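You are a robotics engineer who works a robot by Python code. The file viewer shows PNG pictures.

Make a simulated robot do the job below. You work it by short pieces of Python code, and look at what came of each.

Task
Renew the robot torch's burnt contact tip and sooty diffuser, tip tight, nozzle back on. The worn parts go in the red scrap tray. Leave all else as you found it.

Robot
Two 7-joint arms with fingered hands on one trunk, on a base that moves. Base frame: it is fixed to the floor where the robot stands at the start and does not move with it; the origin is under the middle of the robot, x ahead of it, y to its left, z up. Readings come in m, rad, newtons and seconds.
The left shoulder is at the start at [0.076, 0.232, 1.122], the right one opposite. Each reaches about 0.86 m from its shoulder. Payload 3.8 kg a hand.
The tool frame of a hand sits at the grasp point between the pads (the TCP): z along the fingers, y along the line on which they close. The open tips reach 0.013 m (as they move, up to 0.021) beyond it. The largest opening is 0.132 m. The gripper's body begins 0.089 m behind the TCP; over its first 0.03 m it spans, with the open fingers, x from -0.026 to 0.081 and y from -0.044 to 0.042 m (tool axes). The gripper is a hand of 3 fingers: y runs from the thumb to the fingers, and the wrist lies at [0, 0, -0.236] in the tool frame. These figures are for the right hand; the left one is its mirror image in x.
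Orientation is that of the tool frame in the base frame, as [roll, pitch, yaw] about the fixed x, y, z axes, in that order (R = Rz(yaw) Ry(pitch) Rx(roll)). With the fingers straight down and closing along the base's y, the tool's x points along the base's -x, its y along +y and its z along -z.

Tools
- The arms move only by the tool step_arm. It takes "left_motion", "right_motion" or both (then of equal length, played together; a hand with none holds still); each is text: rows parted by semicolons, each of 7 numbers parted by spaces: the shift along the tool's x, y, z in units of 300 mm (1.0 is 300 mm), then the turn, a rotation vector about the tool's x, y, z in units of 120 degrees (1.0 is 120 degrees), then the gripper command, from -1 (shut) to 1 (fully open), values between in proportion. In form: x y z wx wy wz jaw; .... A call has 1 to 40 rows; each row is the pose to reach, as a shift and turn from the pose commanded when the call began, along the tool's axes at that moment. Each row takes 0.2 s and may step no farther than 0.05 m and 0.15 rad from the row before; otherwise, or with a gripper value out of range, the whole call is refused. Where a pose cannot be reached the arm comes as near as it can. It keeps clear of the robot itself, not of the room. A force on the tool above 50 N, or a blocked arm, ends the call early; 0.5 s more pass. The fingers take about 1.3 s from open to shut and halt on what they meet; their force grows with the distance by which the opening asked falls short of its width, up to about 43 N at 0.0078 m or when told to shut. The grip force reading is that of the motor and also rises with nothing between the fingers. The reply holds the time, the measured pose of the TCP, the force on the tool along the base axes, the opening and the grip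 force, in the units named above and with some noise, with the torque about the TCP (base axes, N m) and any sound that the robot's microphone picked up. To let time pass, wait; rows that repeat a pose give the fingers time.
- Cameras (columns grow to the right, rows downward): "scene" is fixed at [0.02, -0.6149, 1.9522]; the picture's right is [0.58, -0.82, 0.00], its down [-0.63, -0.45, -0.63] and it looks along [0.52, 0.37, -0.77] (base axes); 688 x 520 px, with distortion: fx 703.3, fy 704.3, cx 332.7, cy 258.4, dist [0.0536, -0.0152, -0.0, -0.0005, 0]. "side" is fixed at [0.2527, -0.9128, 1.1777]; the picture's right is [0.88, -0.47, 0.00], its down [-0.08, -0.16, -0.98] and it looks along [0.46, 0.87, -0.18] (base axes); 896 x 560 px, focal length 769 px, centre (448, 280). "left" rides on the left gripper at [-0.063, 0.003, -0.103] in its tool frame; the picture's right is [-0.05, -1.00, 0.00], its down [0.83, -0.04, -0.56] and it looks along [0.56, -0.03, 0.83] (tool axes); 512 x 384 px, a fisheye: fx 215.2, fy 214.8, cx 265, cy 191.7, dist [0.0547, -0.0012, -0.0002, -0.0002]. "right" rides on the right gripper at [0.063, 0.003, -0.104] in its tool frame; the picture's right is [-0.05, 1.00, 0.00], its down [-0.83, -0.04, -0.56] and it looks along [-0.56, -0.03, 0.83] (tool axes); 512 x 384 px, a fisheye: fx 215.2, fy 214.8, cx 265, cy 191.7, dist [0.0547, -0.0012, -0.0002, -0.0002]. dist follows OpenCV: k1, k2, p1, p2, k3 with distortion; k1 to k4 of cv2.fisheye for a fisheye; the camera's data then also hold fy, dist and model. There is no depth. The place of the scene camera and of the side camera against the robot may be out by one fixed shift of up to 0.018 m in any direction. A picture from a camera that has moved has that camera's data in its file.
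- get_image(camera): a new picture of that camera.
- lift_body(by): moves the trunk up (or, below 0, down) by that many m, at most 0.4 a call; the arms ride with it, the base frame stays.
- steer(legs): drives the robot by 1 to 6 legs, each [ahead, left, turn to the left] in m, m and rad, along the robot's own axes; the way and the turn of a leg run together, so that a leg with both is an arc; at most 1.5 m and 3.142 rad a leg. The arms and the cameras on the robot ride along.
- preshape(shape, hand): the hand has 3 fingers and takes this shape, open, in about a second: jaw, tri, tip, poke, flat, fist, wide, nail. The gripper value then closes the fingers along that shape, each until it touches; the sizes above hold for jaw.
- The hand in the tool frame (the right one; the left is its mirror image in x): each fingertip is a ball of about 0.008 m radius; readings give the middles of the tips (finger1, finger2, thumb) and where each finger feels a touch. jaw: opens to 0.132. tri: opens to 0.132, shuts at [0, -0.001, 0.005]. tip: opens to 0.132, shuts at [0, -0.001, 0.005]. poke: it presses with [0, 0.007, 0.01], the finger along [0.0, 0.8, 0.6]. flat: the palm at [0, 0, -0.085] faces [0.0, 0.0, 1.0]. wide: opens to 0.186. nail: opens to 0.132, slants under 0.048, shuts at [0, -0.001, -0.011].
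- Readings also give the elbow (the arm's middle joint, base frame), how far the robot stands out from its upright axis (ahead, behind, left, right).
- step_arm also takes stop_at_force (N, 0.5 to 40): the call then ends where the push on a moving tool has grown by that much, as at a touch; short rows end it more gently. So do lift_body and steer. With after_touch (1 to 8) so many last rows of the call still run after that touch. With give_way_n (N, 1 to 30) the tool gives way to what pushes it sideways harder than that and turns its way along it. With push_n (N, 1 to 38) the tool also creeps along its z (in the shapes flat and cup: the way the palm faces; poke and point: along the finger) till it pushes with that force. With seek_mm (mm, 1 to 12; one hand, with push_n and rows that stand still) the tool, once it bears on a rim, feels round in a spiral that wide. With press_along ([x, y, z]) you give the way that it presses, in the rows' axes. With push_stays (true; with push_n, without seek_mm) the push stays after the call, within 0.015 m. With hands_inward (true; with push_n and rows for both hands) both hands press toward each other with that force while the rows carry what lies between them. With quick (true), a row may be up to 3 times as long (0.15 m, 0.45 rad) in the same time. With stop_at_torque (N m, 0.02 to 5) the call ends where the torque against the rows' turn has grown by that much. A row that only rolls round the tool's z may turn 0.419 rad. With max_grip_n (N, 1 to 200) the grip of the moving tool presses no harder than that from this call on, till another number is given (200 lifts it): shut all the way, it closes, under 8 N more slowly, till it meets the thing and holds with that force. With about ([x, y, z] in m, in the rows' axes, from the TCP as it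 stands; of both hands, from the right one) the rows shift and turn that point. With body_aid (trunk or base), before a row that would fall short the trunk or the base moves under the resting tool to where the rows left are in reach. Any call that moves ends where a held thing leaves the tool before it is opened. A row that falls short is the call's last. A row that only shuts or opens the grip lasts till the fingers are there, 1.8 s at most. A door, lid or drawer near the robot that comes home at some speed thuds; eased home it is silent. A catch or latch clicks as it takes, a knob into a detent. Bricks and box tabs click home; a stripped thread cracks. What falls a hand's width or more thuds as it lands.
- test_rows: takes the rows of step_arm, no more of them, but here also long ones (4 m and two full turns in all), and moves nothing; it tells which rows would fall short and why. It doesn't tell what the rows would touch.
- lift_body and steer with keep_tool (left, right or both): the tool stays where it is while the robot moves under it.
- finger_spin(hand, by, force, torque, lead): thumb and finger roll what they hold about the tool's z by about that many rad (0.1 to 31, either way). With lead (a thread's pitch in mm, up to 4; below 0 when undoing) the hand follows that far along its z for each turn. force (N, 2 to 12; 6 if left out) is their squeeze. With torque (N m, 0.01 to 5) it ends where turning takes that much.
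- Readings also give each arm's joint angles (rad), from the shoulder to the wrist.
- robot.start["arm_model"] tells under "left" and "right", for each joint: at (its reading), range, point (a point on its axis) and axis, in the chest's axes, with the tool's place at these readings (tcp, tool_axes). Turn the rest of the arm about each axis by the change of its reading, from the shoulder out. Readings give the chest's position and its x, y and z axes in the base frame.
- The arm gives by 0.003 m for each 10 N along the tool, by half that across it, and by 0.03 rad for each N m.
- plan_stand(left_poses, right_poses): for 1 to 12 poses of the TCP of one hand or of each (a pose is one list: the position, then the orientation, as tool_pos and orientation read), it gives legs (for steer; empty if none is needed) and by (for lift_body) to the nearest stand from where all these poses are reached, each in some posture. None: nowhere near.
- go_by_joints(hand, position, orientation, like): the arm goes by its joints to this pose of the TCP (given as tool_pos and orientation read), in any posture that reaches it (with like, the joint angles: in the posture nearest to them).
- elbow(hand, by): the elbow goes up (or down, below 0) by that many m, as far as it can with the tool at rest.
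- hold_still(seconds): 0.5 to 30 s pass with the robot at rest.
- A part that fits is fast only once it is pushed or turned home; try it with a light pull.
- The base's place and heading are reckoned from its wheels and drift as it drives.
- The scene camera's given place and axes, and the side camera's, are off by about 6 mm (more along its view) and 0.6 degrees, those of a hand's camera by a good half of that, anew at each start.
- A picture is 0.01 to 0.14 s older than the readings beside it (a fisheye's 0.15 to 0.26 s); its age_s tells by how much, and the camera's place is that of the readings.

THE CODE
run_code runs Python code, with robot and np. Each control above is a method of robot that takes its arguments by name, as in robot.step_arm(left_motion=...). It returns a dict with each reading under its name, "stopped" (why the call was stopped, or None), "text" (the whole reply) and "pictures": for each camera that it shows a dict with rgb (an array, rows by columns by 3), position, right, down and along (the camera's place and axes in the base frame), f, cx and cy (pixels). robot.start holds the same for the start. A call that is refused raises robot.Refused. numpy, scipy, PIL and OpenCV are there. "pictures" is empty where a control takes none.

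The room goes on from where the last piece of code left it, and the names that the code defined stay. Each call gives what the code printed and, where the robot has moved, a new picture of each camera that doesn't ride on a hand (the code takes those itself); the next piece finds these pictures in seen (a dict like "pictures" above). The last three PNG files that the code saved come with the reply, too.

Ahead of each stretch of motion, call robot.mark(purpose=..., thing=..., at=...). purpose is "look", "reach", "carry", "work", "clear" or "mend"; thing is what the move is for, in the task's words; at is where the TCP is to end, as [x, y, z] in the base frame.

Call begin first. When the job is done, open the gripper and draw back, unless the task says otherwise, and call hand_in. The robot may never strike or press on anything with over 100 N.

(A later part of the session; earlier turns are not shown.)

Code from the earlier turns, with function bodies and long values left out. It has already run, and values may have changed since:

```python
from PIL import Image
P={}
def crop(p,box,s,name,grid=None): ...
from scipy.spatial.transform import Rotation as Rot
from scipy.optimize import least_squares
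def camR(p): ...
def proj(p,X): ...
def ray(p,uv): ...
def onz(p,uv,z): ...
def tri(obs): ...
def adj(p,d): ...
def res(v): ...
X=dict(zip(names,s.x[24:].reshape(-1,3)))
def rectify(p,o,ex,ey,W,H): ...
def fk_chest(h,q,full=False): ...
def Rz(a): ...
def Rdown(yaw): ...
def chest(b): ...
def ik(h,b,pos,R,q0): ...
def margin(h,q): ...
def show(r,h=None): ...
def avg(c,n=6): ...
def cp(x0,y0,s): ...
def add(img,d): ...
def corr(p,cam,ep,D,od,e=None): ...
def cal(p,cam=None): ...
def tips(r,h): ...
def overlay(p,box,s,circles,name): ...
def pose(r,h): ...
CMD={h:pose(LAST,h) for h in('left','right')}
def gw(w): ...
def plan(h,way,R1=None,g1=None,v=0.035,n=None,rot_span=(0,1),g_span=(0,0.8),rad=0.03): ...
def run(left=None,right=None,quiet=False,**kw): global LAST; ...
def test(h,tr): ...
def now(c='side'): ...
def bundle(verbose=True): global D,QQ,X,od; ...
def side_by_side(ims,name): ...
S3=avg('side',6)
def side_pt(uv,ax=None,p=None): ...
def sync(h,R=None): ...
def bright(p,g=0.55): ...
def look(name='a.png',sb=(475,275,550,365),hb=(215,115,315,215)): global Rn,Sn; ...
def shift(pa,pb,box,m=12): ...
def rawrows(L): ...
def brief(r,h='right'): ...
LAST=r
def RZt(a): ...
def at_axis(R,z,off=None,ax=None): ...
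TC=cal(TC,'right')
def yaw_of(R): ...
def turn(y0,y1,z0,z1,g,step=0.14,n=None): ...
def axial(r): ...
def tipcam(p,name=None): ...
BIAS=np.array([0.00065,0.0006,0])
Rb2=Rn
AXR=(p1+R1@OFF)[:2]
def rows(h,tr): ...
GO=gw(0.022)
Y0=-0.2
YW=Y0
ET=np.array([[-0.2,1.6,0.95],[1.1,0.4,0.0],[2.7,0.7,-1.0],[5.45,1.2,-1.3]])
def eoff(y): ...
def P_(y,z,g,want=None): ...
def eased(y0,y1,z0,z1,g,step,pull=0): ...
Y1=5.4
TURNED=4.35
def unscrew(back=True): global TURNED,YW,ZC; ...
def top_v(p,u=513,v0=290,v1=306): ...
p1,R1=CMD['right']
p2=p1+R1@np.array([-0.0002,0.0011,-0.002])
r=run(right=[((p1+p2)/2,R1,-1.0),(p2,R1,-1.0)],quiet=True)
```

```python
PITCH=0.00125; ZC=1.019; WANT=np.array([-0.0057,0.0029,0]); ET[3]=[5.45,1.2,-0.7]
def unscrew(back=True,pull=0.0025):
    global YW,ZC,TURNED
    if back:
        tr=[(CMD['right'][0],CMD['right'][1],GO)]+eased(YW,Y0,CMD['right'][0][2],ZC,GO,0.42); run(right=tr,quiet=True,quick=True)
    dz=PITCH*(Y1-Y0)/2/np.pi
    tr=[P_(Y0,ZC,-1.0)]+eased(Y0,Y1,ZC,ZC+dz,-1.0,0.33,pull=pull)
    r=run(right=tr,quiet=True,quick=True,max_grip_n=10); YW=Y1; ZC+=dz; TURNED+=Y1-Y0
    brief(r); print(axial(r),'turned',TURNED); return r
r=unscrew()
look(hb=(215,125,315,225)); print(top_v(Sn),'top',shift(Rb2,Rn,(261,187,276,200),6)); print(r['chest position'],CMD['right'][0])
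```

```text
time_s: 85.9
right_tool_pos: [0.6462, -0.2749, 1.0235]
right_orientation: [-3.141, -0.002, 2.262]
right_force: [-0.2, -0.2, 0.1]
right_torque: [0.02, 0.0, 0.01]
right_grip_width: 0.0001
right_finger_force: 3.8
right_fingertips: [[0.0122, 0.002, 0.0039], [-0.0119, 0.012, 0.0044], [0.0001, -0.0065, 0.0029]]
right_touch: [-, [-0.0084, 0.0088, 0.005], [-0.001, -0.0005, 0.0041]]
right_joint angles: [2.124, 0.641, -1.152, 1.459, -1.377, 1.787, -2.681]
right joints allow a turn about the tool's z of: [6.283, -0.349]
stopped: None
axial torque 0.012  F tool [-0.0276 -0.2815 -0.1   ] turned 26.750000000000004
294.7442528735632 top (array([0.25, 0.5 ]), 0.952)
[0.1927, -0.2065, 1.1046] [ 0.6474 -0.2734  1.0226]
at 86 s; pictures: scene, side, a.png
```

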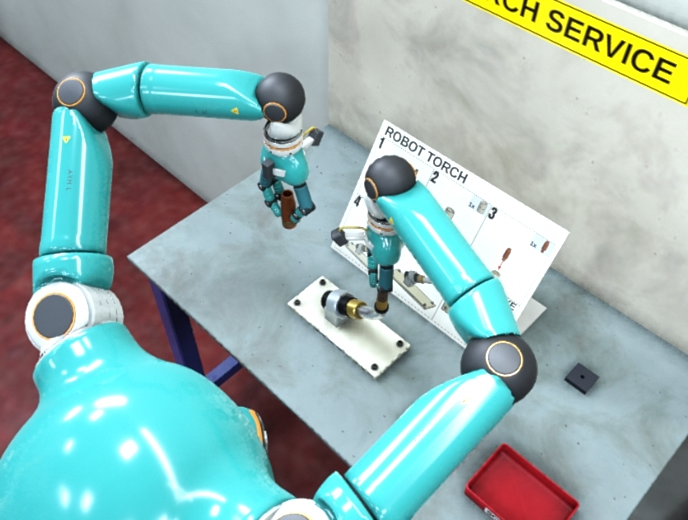

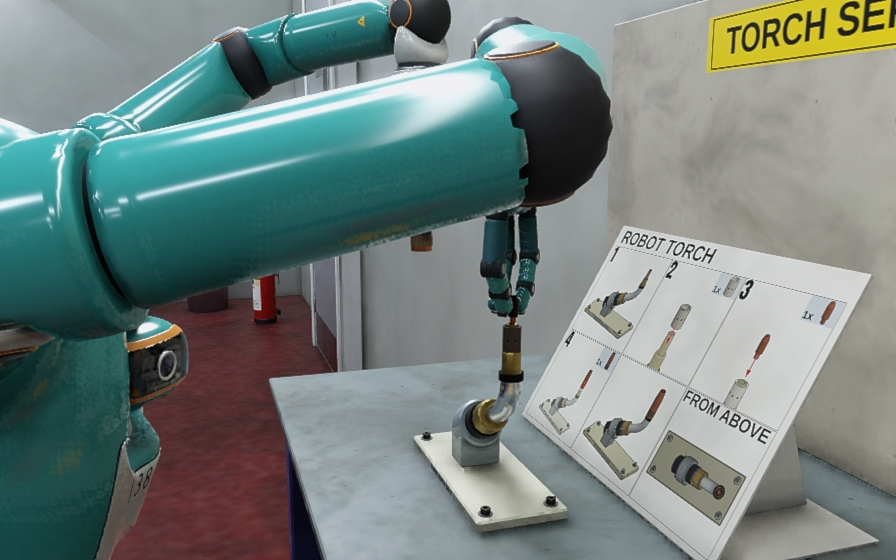

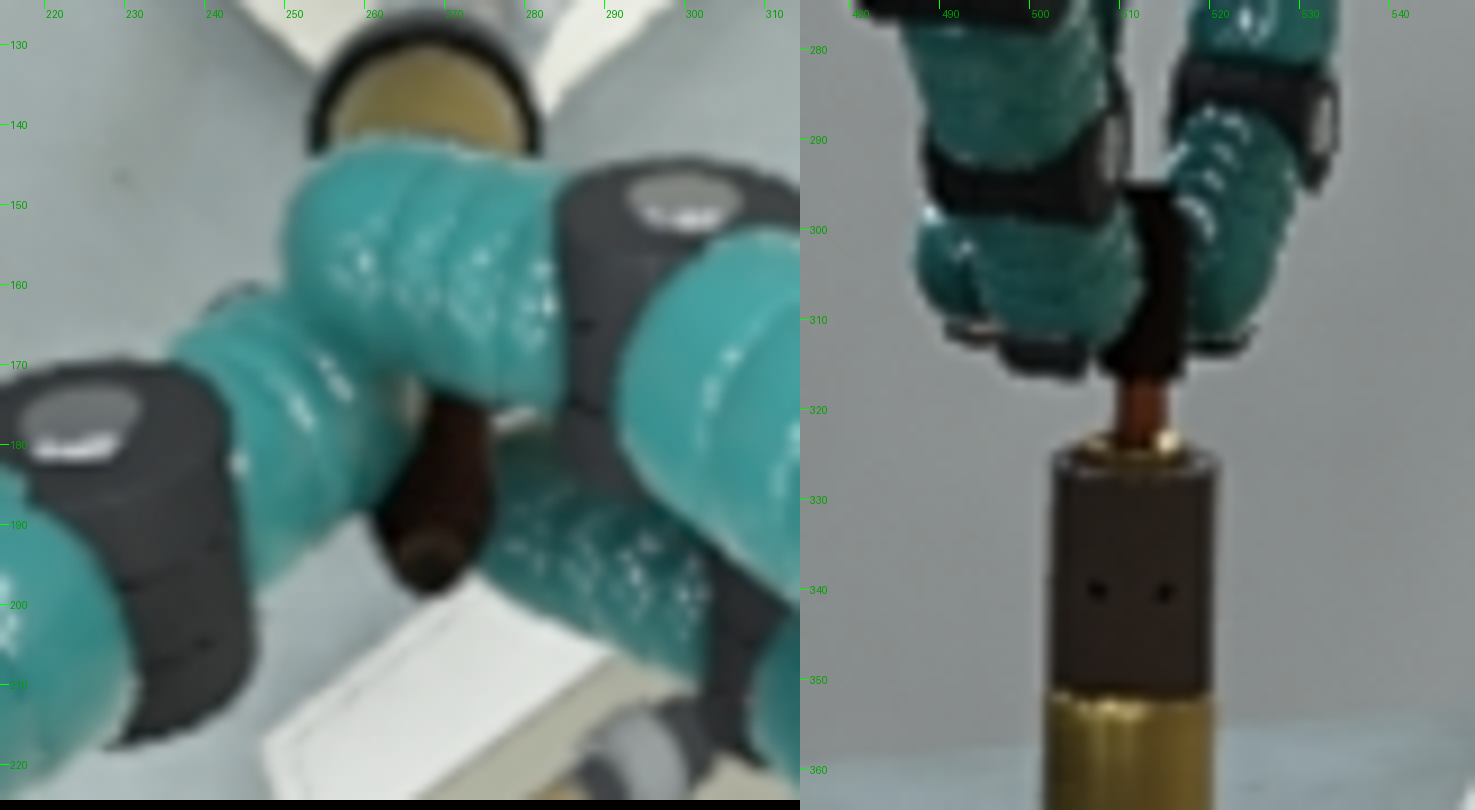

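```python
Rfree=Rn; Sfree=Sn
YW=4.24; RW=Rdown(YW); p1,R1=CMD['right']
drop=np.array([0.541,-0.600,0.836])
robot.mark(purpose='carry',thing='burnt contact tip',at=drop.tolist())
tr=plan('right',[p1+[0,0,0.022],[0.63,-0.35,1.03],drop+[0.005,0.015,0.06],drop],RW,-1.0,v=0.045,rad=0.03,rot_span=(0.03,0.9))
print(len(tr),np.array([t[0] for t in tr])[[0,1,2,3,-4,-3,-2,-1]]); test('right',tr)
r=run(right=tr,quiet=True); brief(r)
Rn=avg('right',4)
side_by_side([crop(bright(Rfree,0.7),(215,125,315,225),7,None,10),crop(bright(Rn,0.7),(215,125,315,225),7,None,10)],'a.png')
Image.fromarray(Rn['rgb']).resize((1024,768),Image.BICUBIC).save('b.png')
```

```text
14 [[ 0.6474 -0.2734  1.0285]
 [ 0.6454 -0.2822  1.0407]
 [ 0.6389 -0.3108  1.0375]
 [ 0.6296 -0.3485  1.028 ]
 [ 0.5463 -0.5844  0.8865]
 [ 0.5429 -0.5943  0.8589]
 [ 0.5415 -0.5986  0.8417]
 [ 0.541  -0.6     0.836 ]]
every row is in reach
right fingertips at the last pose, as now bent (base frame): [[0.547, -0.59, 0.832], [0.546, -0.616, 0.831], [0.534, -0.597, 0.833]]
time_s: 89.1
right_tool_pos: [0.539, -0.5995, 0.8367]
right_orientation: [-3.141, 0.004, 1.096]
right_force: [-0.1, -0.2, -0.2]
right_torque: [0.05, 0.0, 0.0]
right_grip_width: 0.0001
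right_finger_force: 6.9
right_fingertips: [[0.0122, 0.002, 0.0039], [-0.0119, 0.012, 0.0044], [-0.0003, -0.0058, 0.0043]]
right_touch: [-, [-0.0087, 0.0077, 0.0052], [-0.0022, -0.001, 0.0039]]
right_joint angles: [1.527, 1.564, -1.262, 2.028, -1.546, 1.33, -2.005]
right joints allow a turn about the tool's z of: [4.887, -0.873]
stopped: None
at 89 s; pictures: scene, side, a.png, b.png
```

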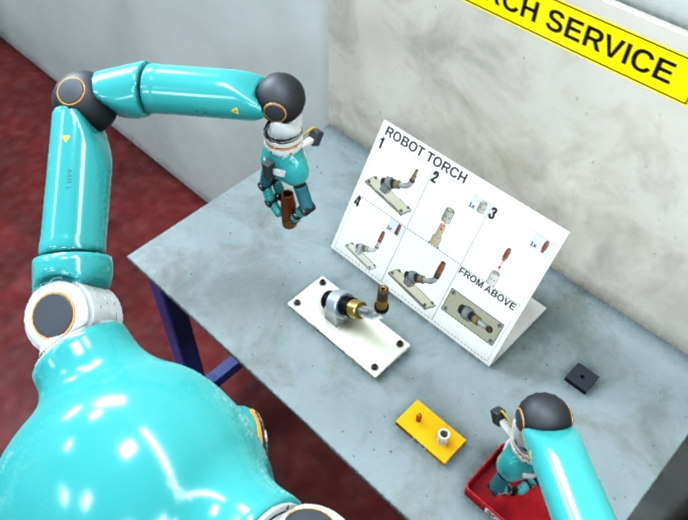

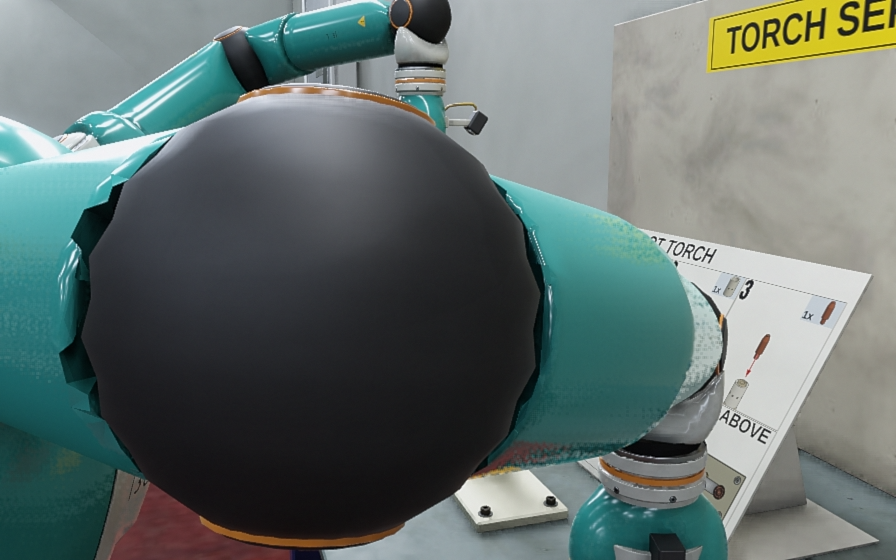

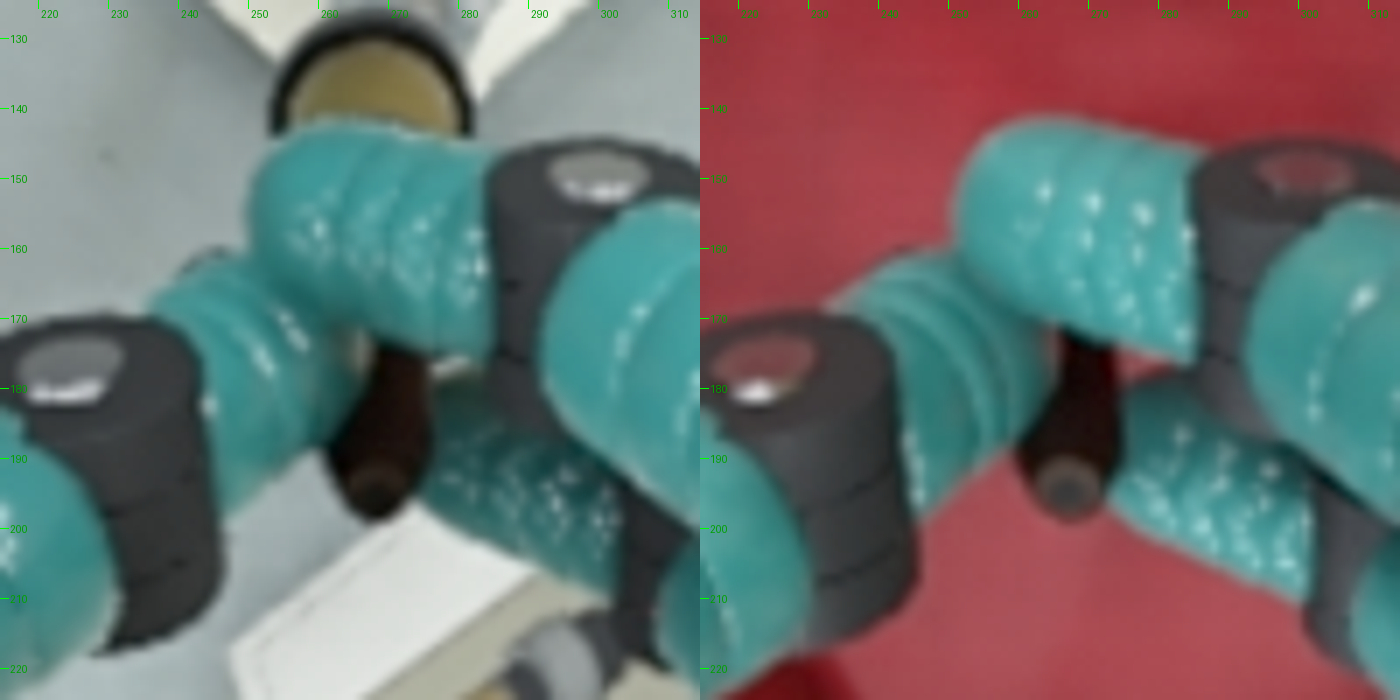

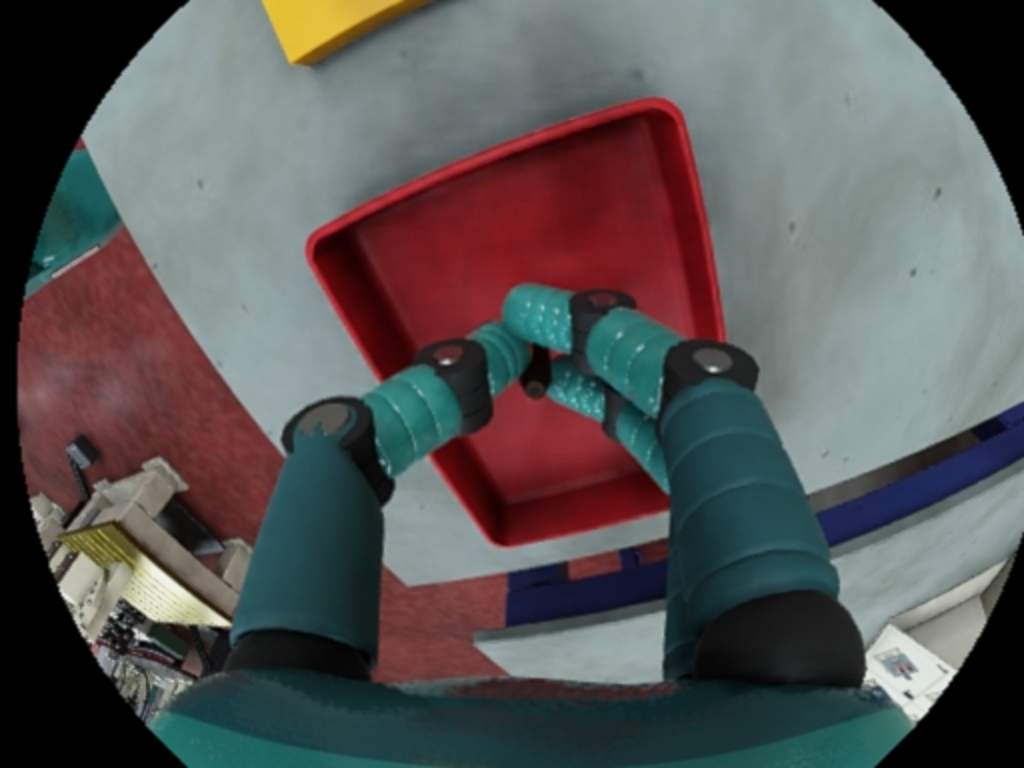

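```python
print(LAST['right_elbow'])
robot.mark(purpose='clear',thing='burnt contact tip',at=[0.545,-0.59,0.89])
p1,R1=CMD['right']; g=gw(0.02)
r=run(right=[(p1,R1,g)],quiet=True)
WD=np.array([0,0.0025,0])
robot.mark(purpose='reach',thing='sooty diffuser',at=P_(YW,0.993,g,WD)[0].tolist())
pre=P_(YW,1.02,g,WD)[0]
tr=plan('right',[p1+[0.003,0.01,0.07],[0.63,-0.35,1.035],pre+[0,0,0.02],pre],RW,gw(0.036),v=0.045,rad=0.04,g_span=(0.15,0.5))
r=run(right=tr+[tr[-1]],quiet=True); brief(r)
look(hb=(215,105,315,205)); R6=Rn
crop(avg('scene',4),(455,430,590,520),7,'b.png',10)
```

```text
[0.2976, -0.7514, 1.1452]
time_s: 93.6
right_tool_pos: [0.6491, -0.2725, 1.019]
right_orientation: [-3.141, 0.005, 1.096]
right_force: [-0.3, -0.7, -0.7]
right_torque: [-0.04, 0.01, 0.03]
right_grip_width: 0.0365
right_finger_force: 0.0
right_fingertips: [[0.0125, 0.0258, 0.0052], [-0.0118, 0.0264, 0.0055], [-0.0004, -0.0269, 0.0033]]
right_joint angles: [2.155, 0.649, -1.213, 1.45, -1.347, 1.747, -1.536]
right joints allow a turn about the tool's z of: [5.236, -1.396]
stopped: None
at 94 s; pictures: scene, side, a.png, b.png
```

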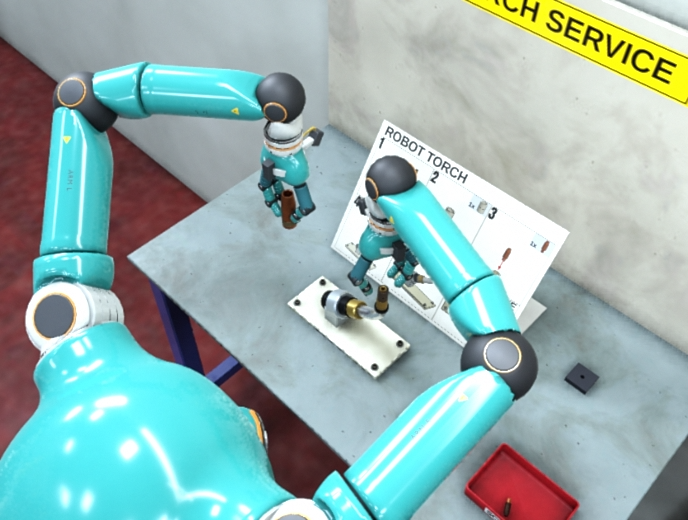

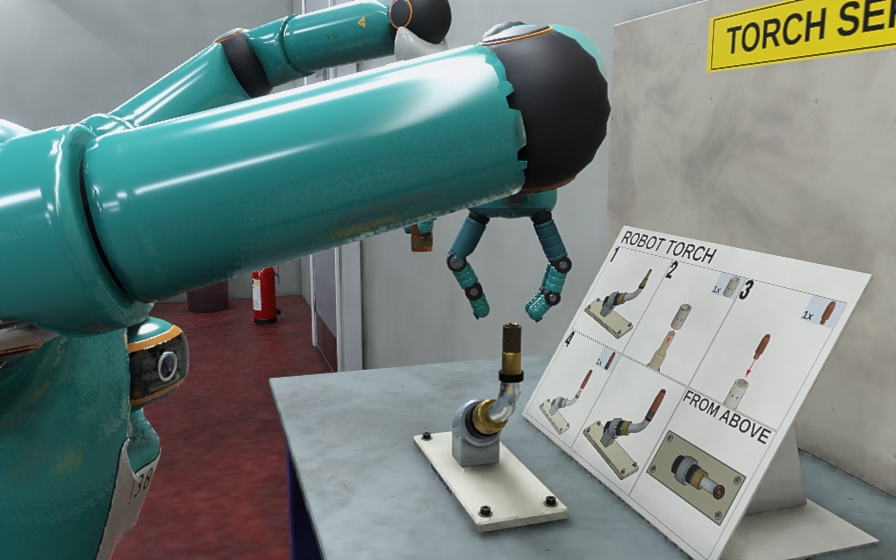

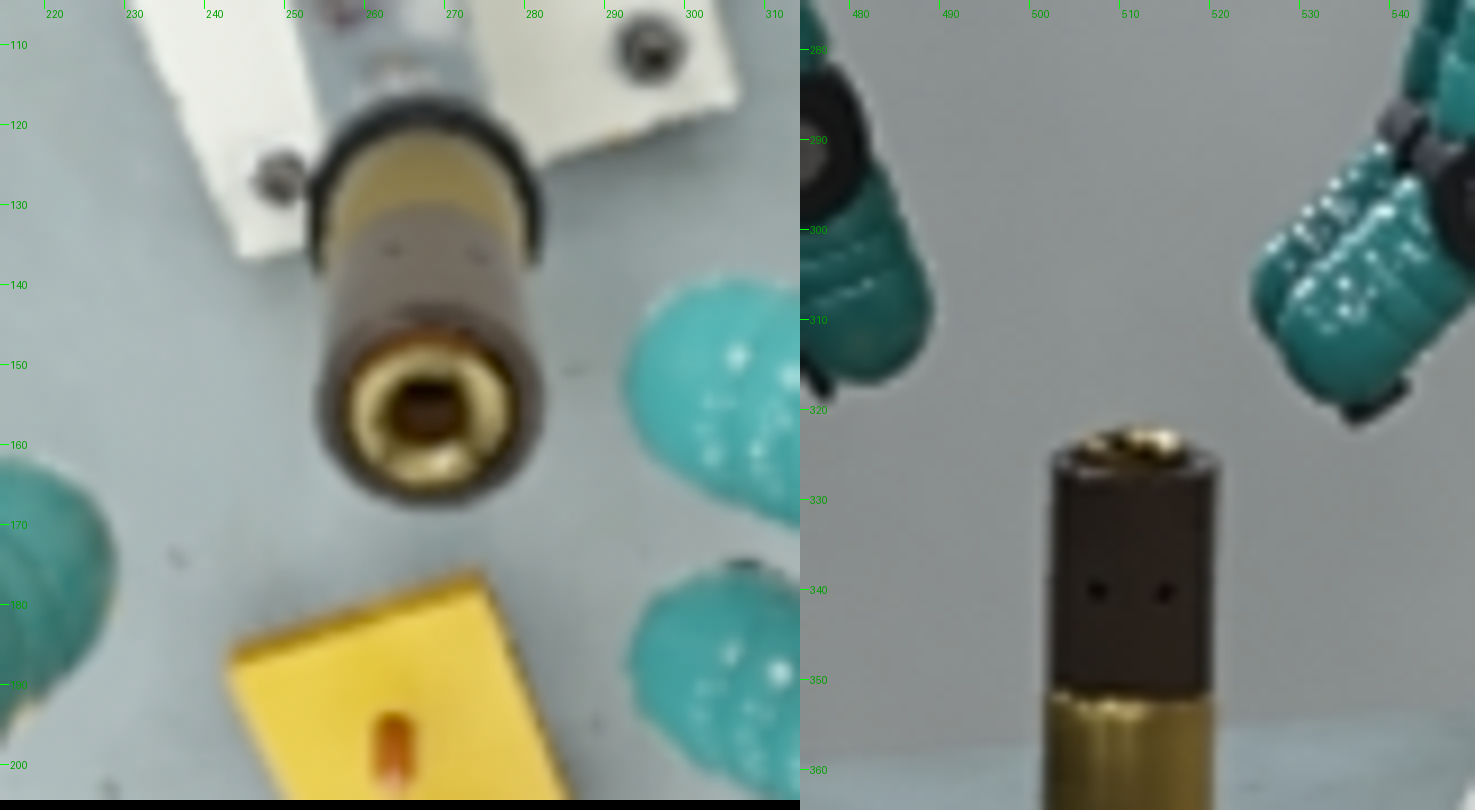

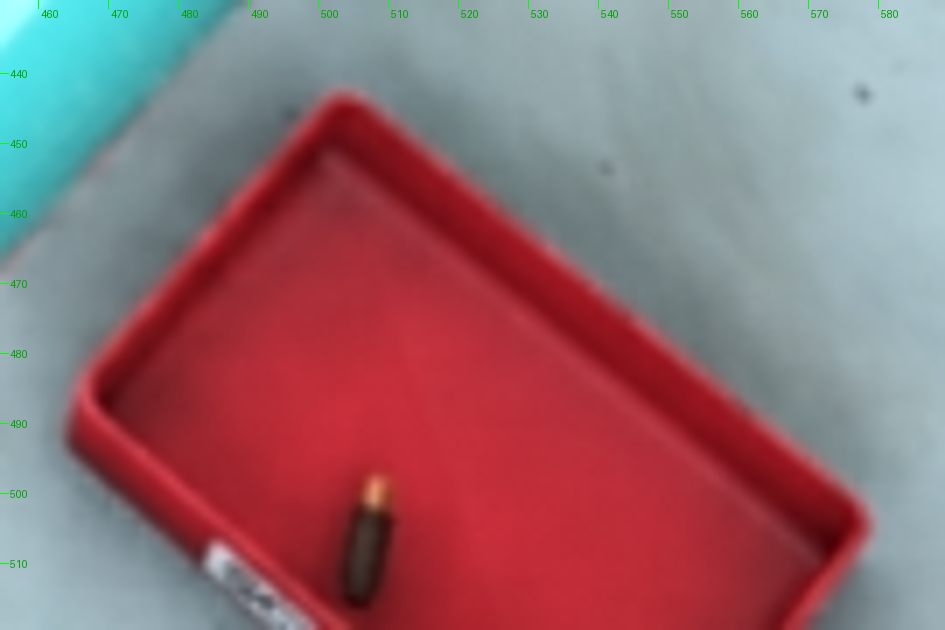

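```python
h=onz(TC,(268.4,156.1),0.020)+BIAS; print('holder in tool',h)
p1,R1=CMD['right']; AX424=(p1+R1@h)[:2]; print(AX424,AXR)
tg=at_axis(RW,0.993,WD,AX424)
tr=plan('right',[tg],RW,gw(0.028),n=3)+[(tg,RW,-1.0)]*2
r=run(right=tr,quiet=True,max_grip_n=15); brief(r)
look(hb=(215,115,315,215),sb=(475,295,550,385)); Rd0=Rn; Sd0=Sn
```

```text
holder in tool [0.0039 0.0042 0.02  ]
[ 0.6576 -0.2724] [ 0.6546 -0.2764]
time_s: 96.0
right_tool_pos: [0.6531, -0.2692, 0.9936]
right_orientation: [-3.141, 0.002, 1.098]
right_force: [0.1, 1.1, 0.3]
right_mean force: [-0.14, 0.21, -0.02]
right_torque: [0.01, -0.02, 0.03]
right_grip_width: 0.0067
right_finger_force: 10.8
right_fingertips: [[0.0111, 0.002, 0.0032], [-0.0122, 0.015, 0.0061], [-0.0001, -0.012, 0.004]]
right_touch: [[0.0047, 0.0029, 0.0022], [-0.0104, 0.0102, 0.0059], [-0.0023, -0.0066, 0.0038]]
right_joint angles: [2.117, 0.635, -1.232, 1.461, -1.382, 1.707, -1.534]
right joints allow a turn about the tool's z of: [5.236, -1.396]
stopped: None
at 96 s; pictures: scene, side, a.png
```

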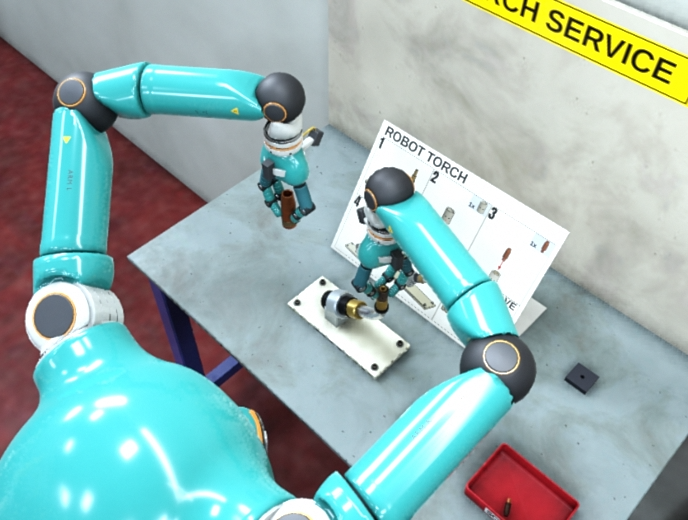

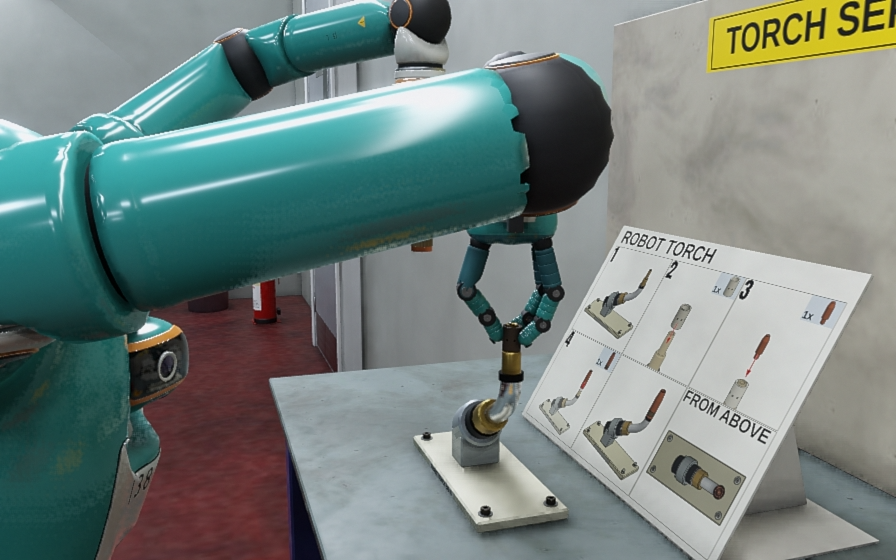

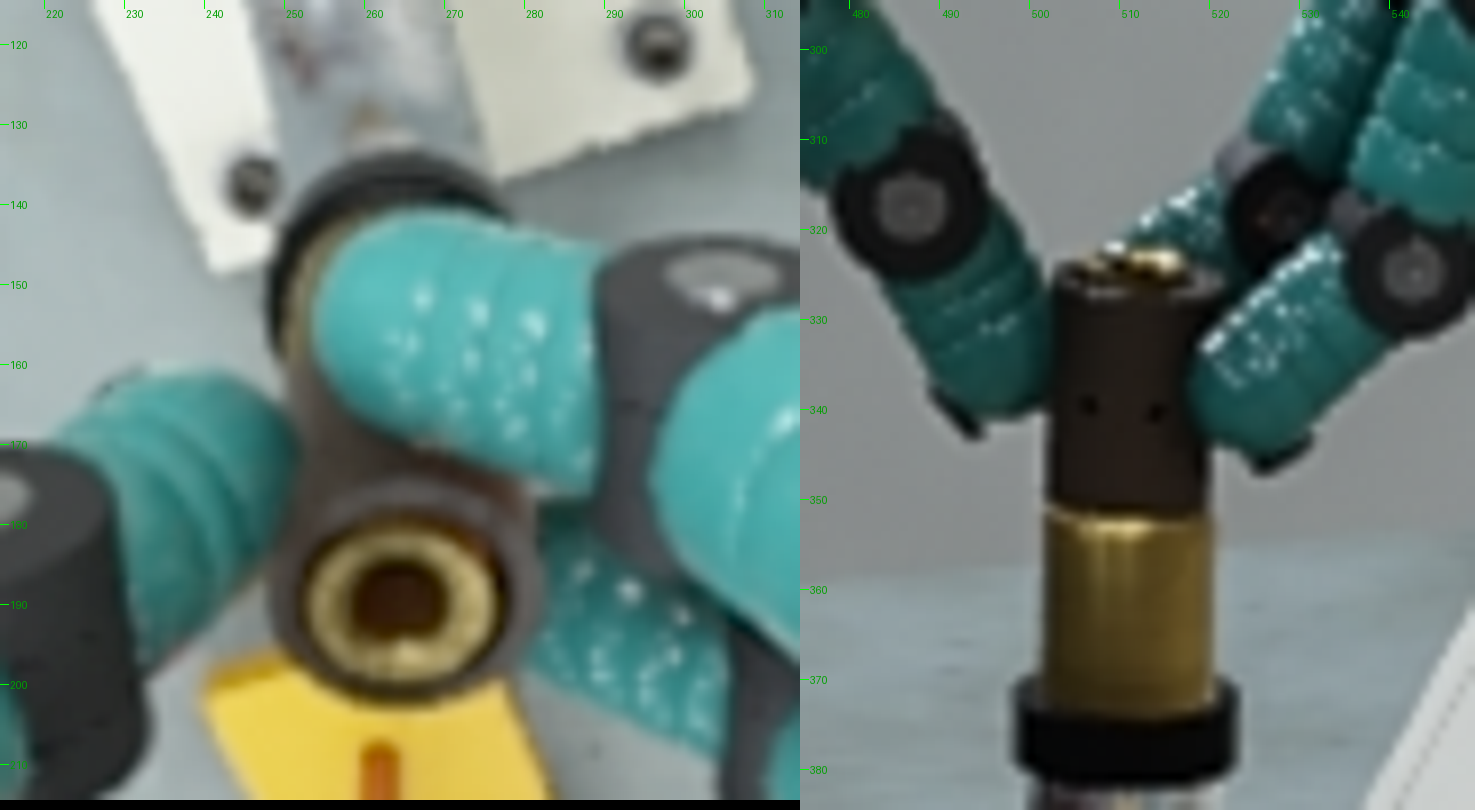

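```python
h=onz(TC,(264.7,190.2),-0.0068)+BIAS; p1,R1=CMD['right']; print('holder in tool',h,(p1+R1@h)[:2]); AX424=(p1+R1@h)[:2]; DIF_CMD=CMD['right']
robot.mark(purpose='work',thing='sooty diffuser',at=(p1+[0,0,0.036]).tolist())
tr=[(p1+[0,0,0.0045*k],RW,-1.0) for k in range(1,9)]
r=run(right=tr,quiet=True,stop_at_force=15); brief(r)
look(hb=(215,115,315,215),sb=(475,275,550,365)); Sbare=Sn
```

```text
holder in tool [-0.0039  0.0015 -0.0068] [ 0.655  -0.2754]
time_s: 97.9
right_tool_pos: [0.6533, -0.2699, 1.0299]
right_orientation: [-3.141, 0.002, 1.098]
right_force: [0.8, -0.2, -0.7]
right_torque: [0.0, 0.03, 0.0]
right_grip_width: 0.0061
right_finger_force: 10.2
right_fingertips: [[0.0119, 0.0031, 0.0042], [-0.0122, 0.015, 0.0061], [-0.0001, -0.012, 0.004]]
right_touch: [[0.0048, 0.0036, 0.0033], [-0.0099, 0.0115, 0.0058], [-0.0016, -0.0057, 0.0034]]
right_joint angles: [2.173, 0.634, -1.203, 1.412, -1.344, 1.766, -1.552]
right joints allow a turn about the tool's z of: [5.236, -1.396]
stopped: None
at 98 s; pictures: scene, side, a.png
```

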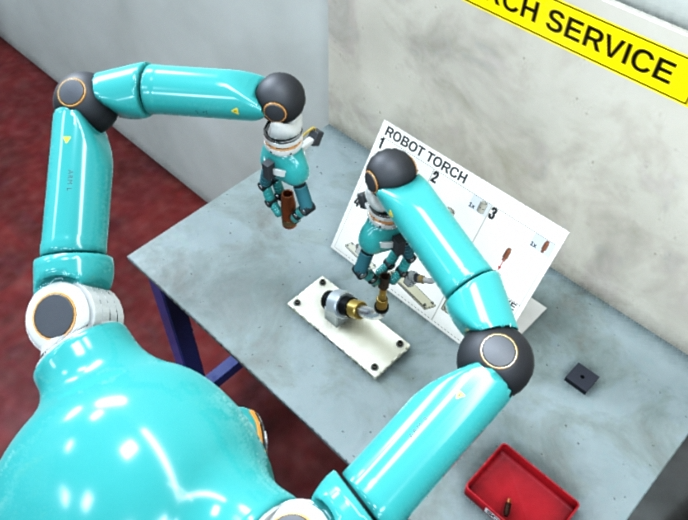

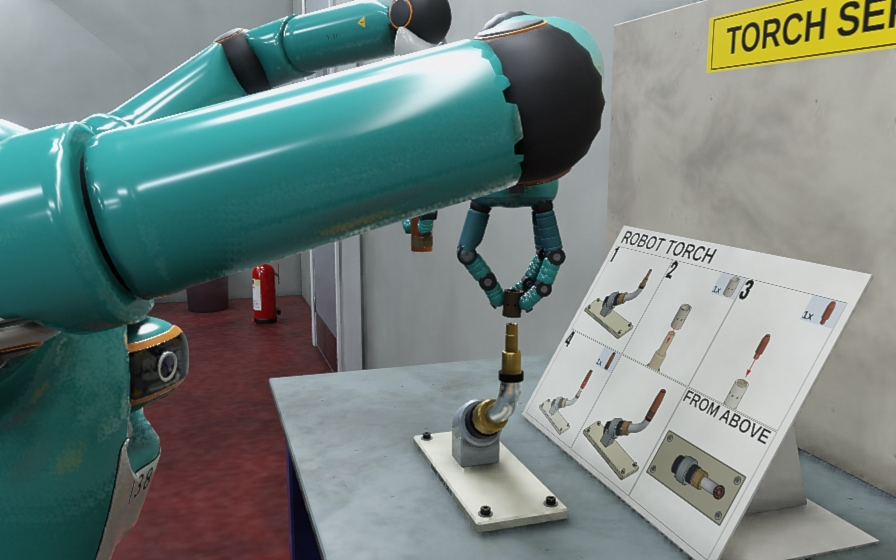

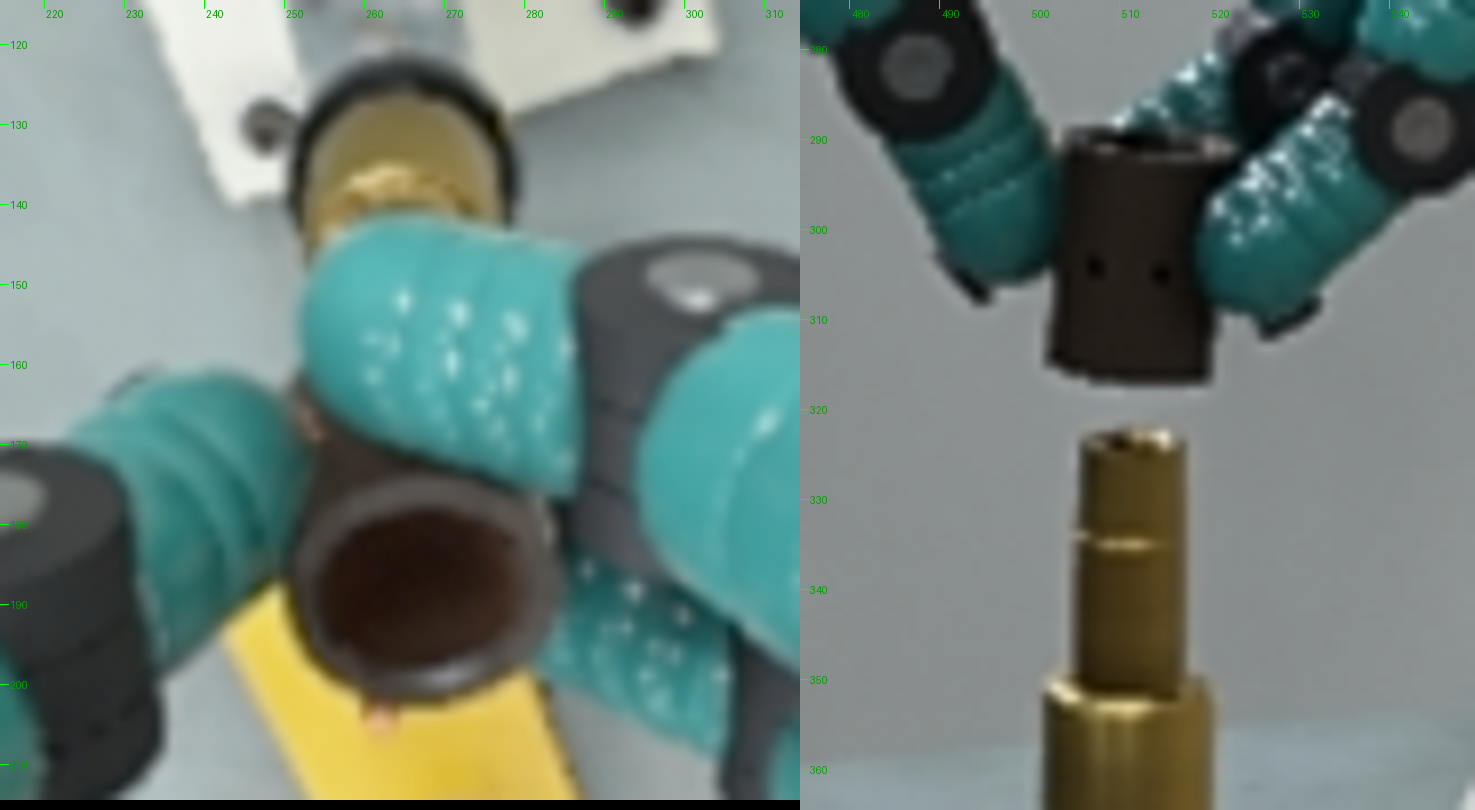

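```python
p1,R1=CMD['right']; drop=np.array([0.546,-0.625,0.833])
print('old tip',onz(cal(P['scene'],'scene'),(507,506),0.81))
robot.mark(purpose='carry',thing='sooty diffuser',at=drop.tolist())
tr=plan('right',[p1+[0,0,0.012],[0.63,-0.35,1.03],drop+[0.005,0.015,0.06],drop],RW,-1.0,v=0.045,rad=0.03)
r=run(right=tr,quiet=True); print(r['stopped'],r['right_tool_pos'],r['right_force'],r['right_touch'])
robot.mark(purpose='clear',thing='sooty diffuser',at=(drop+[0,0.01,0.06]).tolist())
r=run(right=[(drop,RW,gw(0.028))],quiet=True)
# on to the new diffuser
PHI=-0.055
RD=RW@Rot.from_rotvec([PHI,0,0]).as_matrix()
dA=np.r_[AX424-X['odif'][:2],0]; print('frame offset',dA)
ND=X['dif']+dA
pre=ND+[0,0,0.02]-RD@WD
robot.mark(purpose='reach',thing='new diffuser',at=(ND+[0,0,-0.005]-RD@WD).tolist())
tr=plan('right',[drop+[0,0.005,0.065],pre+[0,-0.01,0.035],pre],RD,gw(0.038),v=0.04,rad=0.04,g_span=(0.25,0.55))
r=run(right=tr+[tr[-1]]*2,quiet=True); brief(r)
R7=avg('right',4); R7c=CMD['right']
crop(bright(R7,1.5),(205,95,335,225),8,'a.png',10); crop(avg('scene',4),(385,390,590,520),6,'b.png',10)
```

```text
old tip [ 0.5172 -0.61    0.81  ]
None [0.5453, -0.6258, 0.8339] [0.3, -0.9, 0.3] [[0.0048, 0.004, 0.0031], [-0.0095, 0.0108, 0.006], [-0.0022, -0.0057, 0.0042]]
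frame offset [0.0016 0.0004 0.    ]
time_s: 104.6
right_tool_pos: [0.556, -0.4658, 0.8558]
right_orientation: [3.089, -0.002, 1.097]
right_force: [-0.4, 0.2, -0.1]
right_mean force: [0.07, -0.05, -0.06]
right_torque: [0.01, -0.02, -0.01]
right_grip_width: 0.0363
right_finger_force: 0.0
right_fingertips: [[0.0122, 0.0272, 0.0047], [-0.0121, 0.027, 0.0047], [-0.001, -0.0285, 0.0047]]
right_joint angles: [1.712, 1.271, -1.267, 2.15, -1.614, 1.459, -1.564]
right joints allow a turn about the tool's z of: [4.538, -1.396]
stopped: None
at 105 s; pictures: scene, side, a.png, b.png
```

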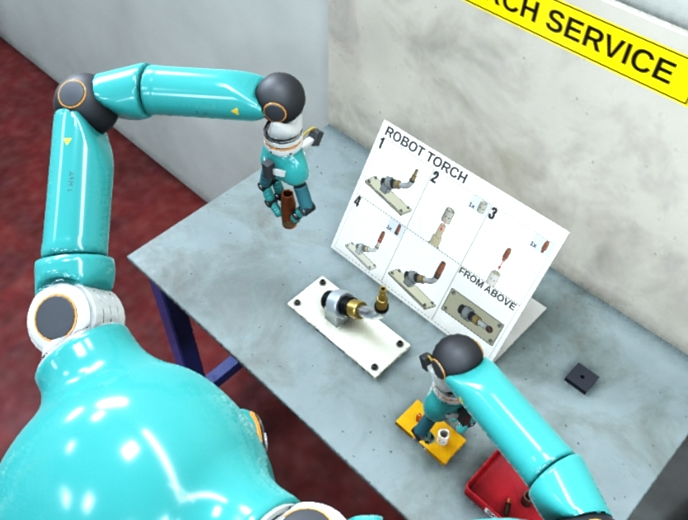

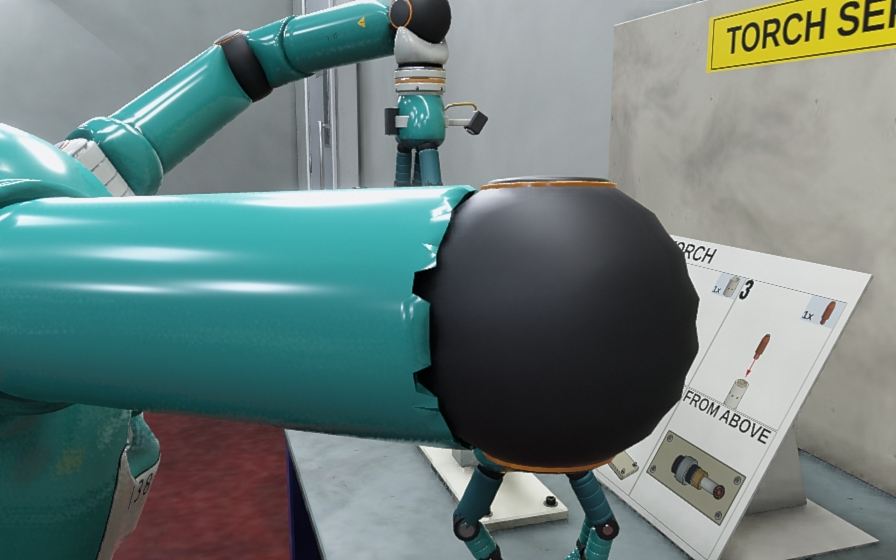

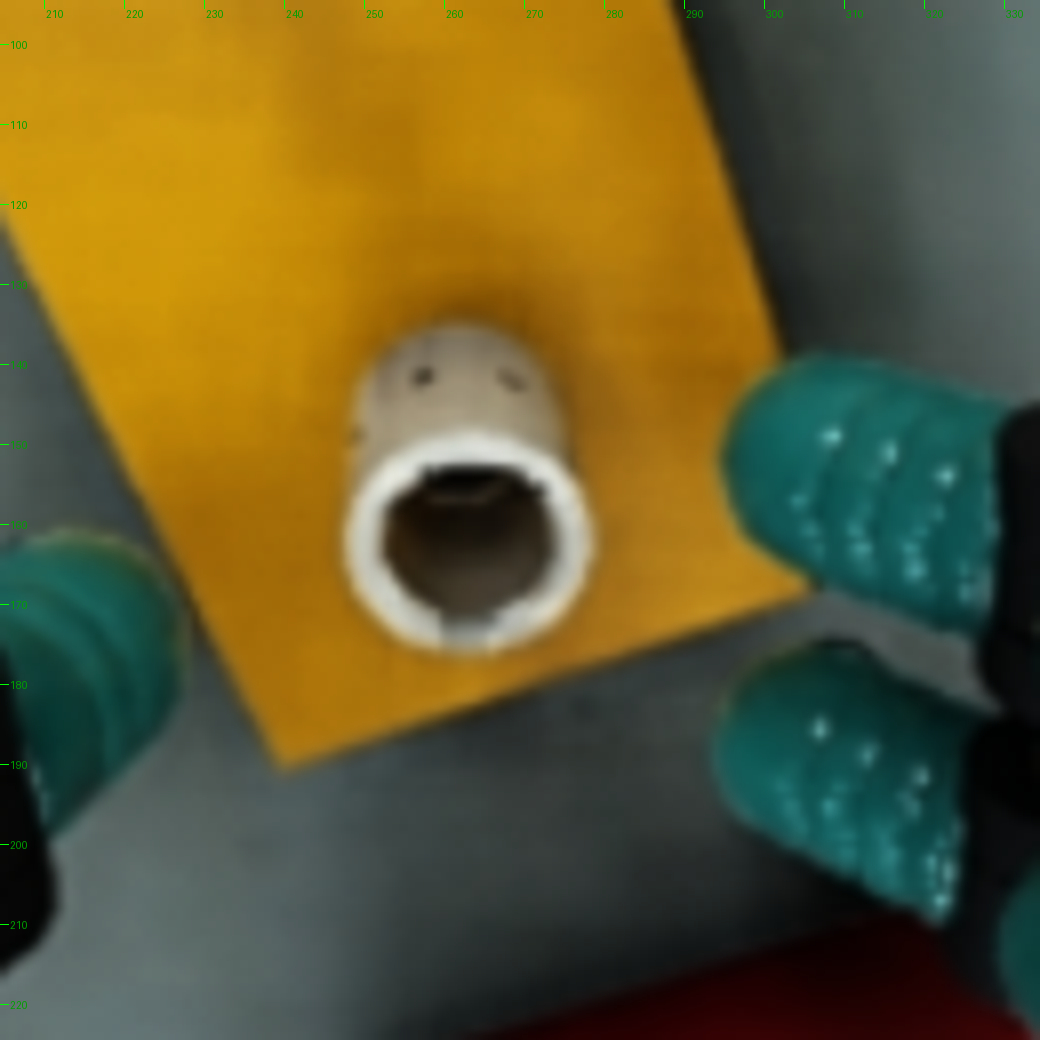

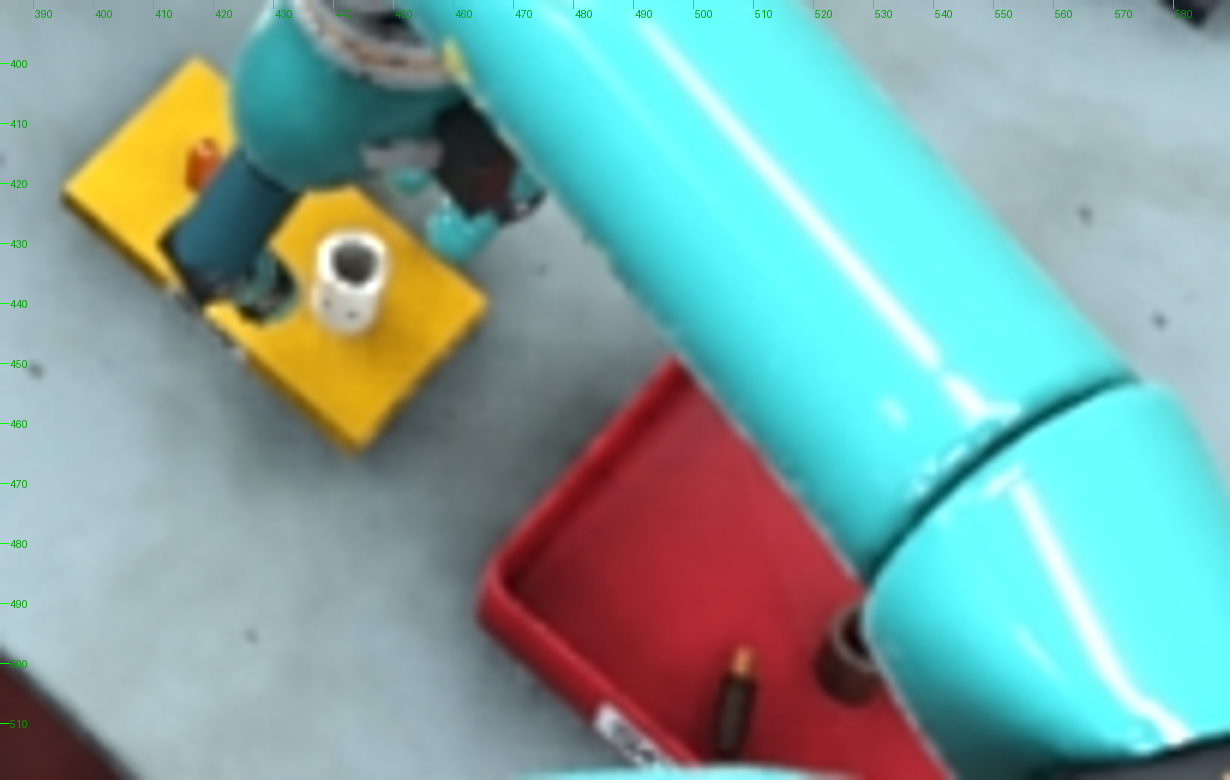

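```python
def handcam(cmd,base=None):
    p,R=cmd; q=dict(TC if base is None else base); q['position']=p+R@(TC['position']+BIAS)
    for k in('right','down','along'): q[k]=R@TC[k]
    return q
hc=handcam(R7c,R7)
im=overlay(hc,(190,20,340,220),6,[(X[n]+dA,0.001) for n in('yNR','yFR','yNL','yFL','dif','tip')]+[(X['dif']+dA,0.0092)],'a.png')
obs={'yNR':(239.9,191.1),'yFR':(307.25,168.75),'dif':(263.1,162.4)}
def fit_t(hc,obs,prior=0.003):
    f=lambda t:np.r_[((proj(hc,[X[n]+t for n in obs])-np.array(list(obs.values())))/0.5).ravel(),(t-dA)/prior]
    s=least_squares(f,dA); return s.x,s.fun
print(fit_t(hc,obs)); print(onz(hc,obs['dif'],X['dif'][2]),ND)
```

```text
(array([-0.0009, -0.0023, -0.0061]), array([-0.2468, -0.0593,  1.6224, -1.1835, -1.0364,  1.0009, -0.8309, -0.9201, -2.0422]))
[ 0.5583 -0.467   0.8365] [ 0.559  -0.4671  0.8365]
at 105 s; pictures: a.png
```

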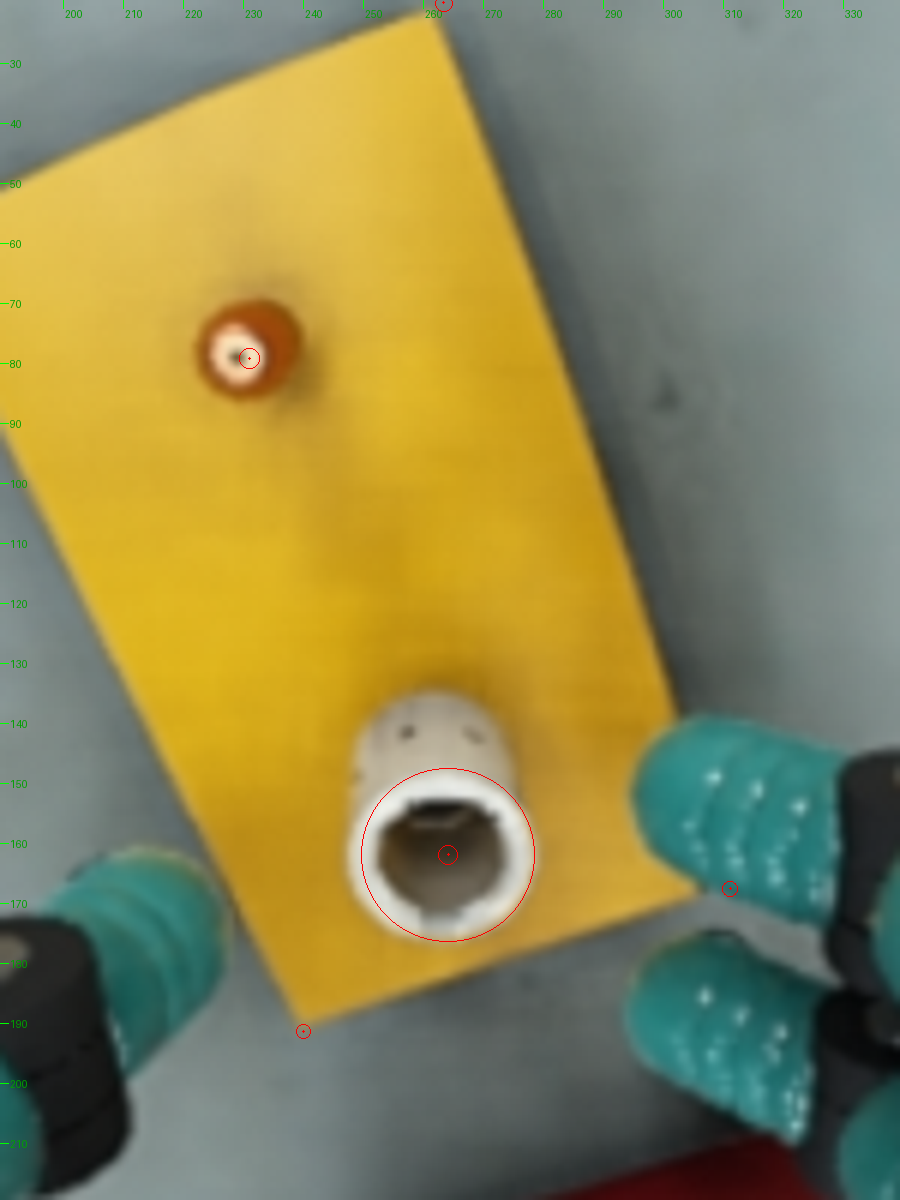

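```python
ND=np.array([0.5585,-0.4668,0.8365]); NT=onz(hc,(228.6,78.9),X['tip'][2]); print('new tip',NT)
tg=ND+[0,0,-0.005]-RD@WD
tr=plan('right',[tg],RD,gw(0.028),n=3)+[(tg,RD,-1.0)]*3
r=run(right=tr,quiet=True,max_grip_n=12); brief(r)
R8=avg('right',4); R8c=CMD['right']
overlay(handcam(R8c,R8),(190,40,330,230),6,[(NT,0.001),(ND,0.0092),(ND-[0,0,0.026],0.0092)],'a.png')
```

```text
new tip [ 0.5675 -0.413   0.8314]
time_s: 107.1
right_tool_pos: [0.5552, -0.4665, 0.8319]
right_orientation: [3.089, -0.004, 1.097]
right_force: [0.2, 0.3, -0.8]
right_mean force: [-0.05, -0.02, -0.04]
right_torque: [-0.03, -0.01, 0.01]
right_grip_width: 0.0112
right_finger_force: 12.4
right_fingertips: [[0.0112, 0.013, 0.0055], [-0.0121, 0.0119, 0.0048], [0.0006, -0.0141, 0.0034]]
right_touch: [[0.0069, 0.0091, 0.0056], [-0.0069, 0.0077, 0.0049], [0.0008, -0.0068, 0.0045]]
right_joint angles: [1.669, 1.255, -1.288, 2.149, -1.67, 1.426, -1.557]
right joints allow a turn about the tool's z of: [4.538, -1.396]
stopped: None
at 107 s; pictures: scene, side, a.png
```

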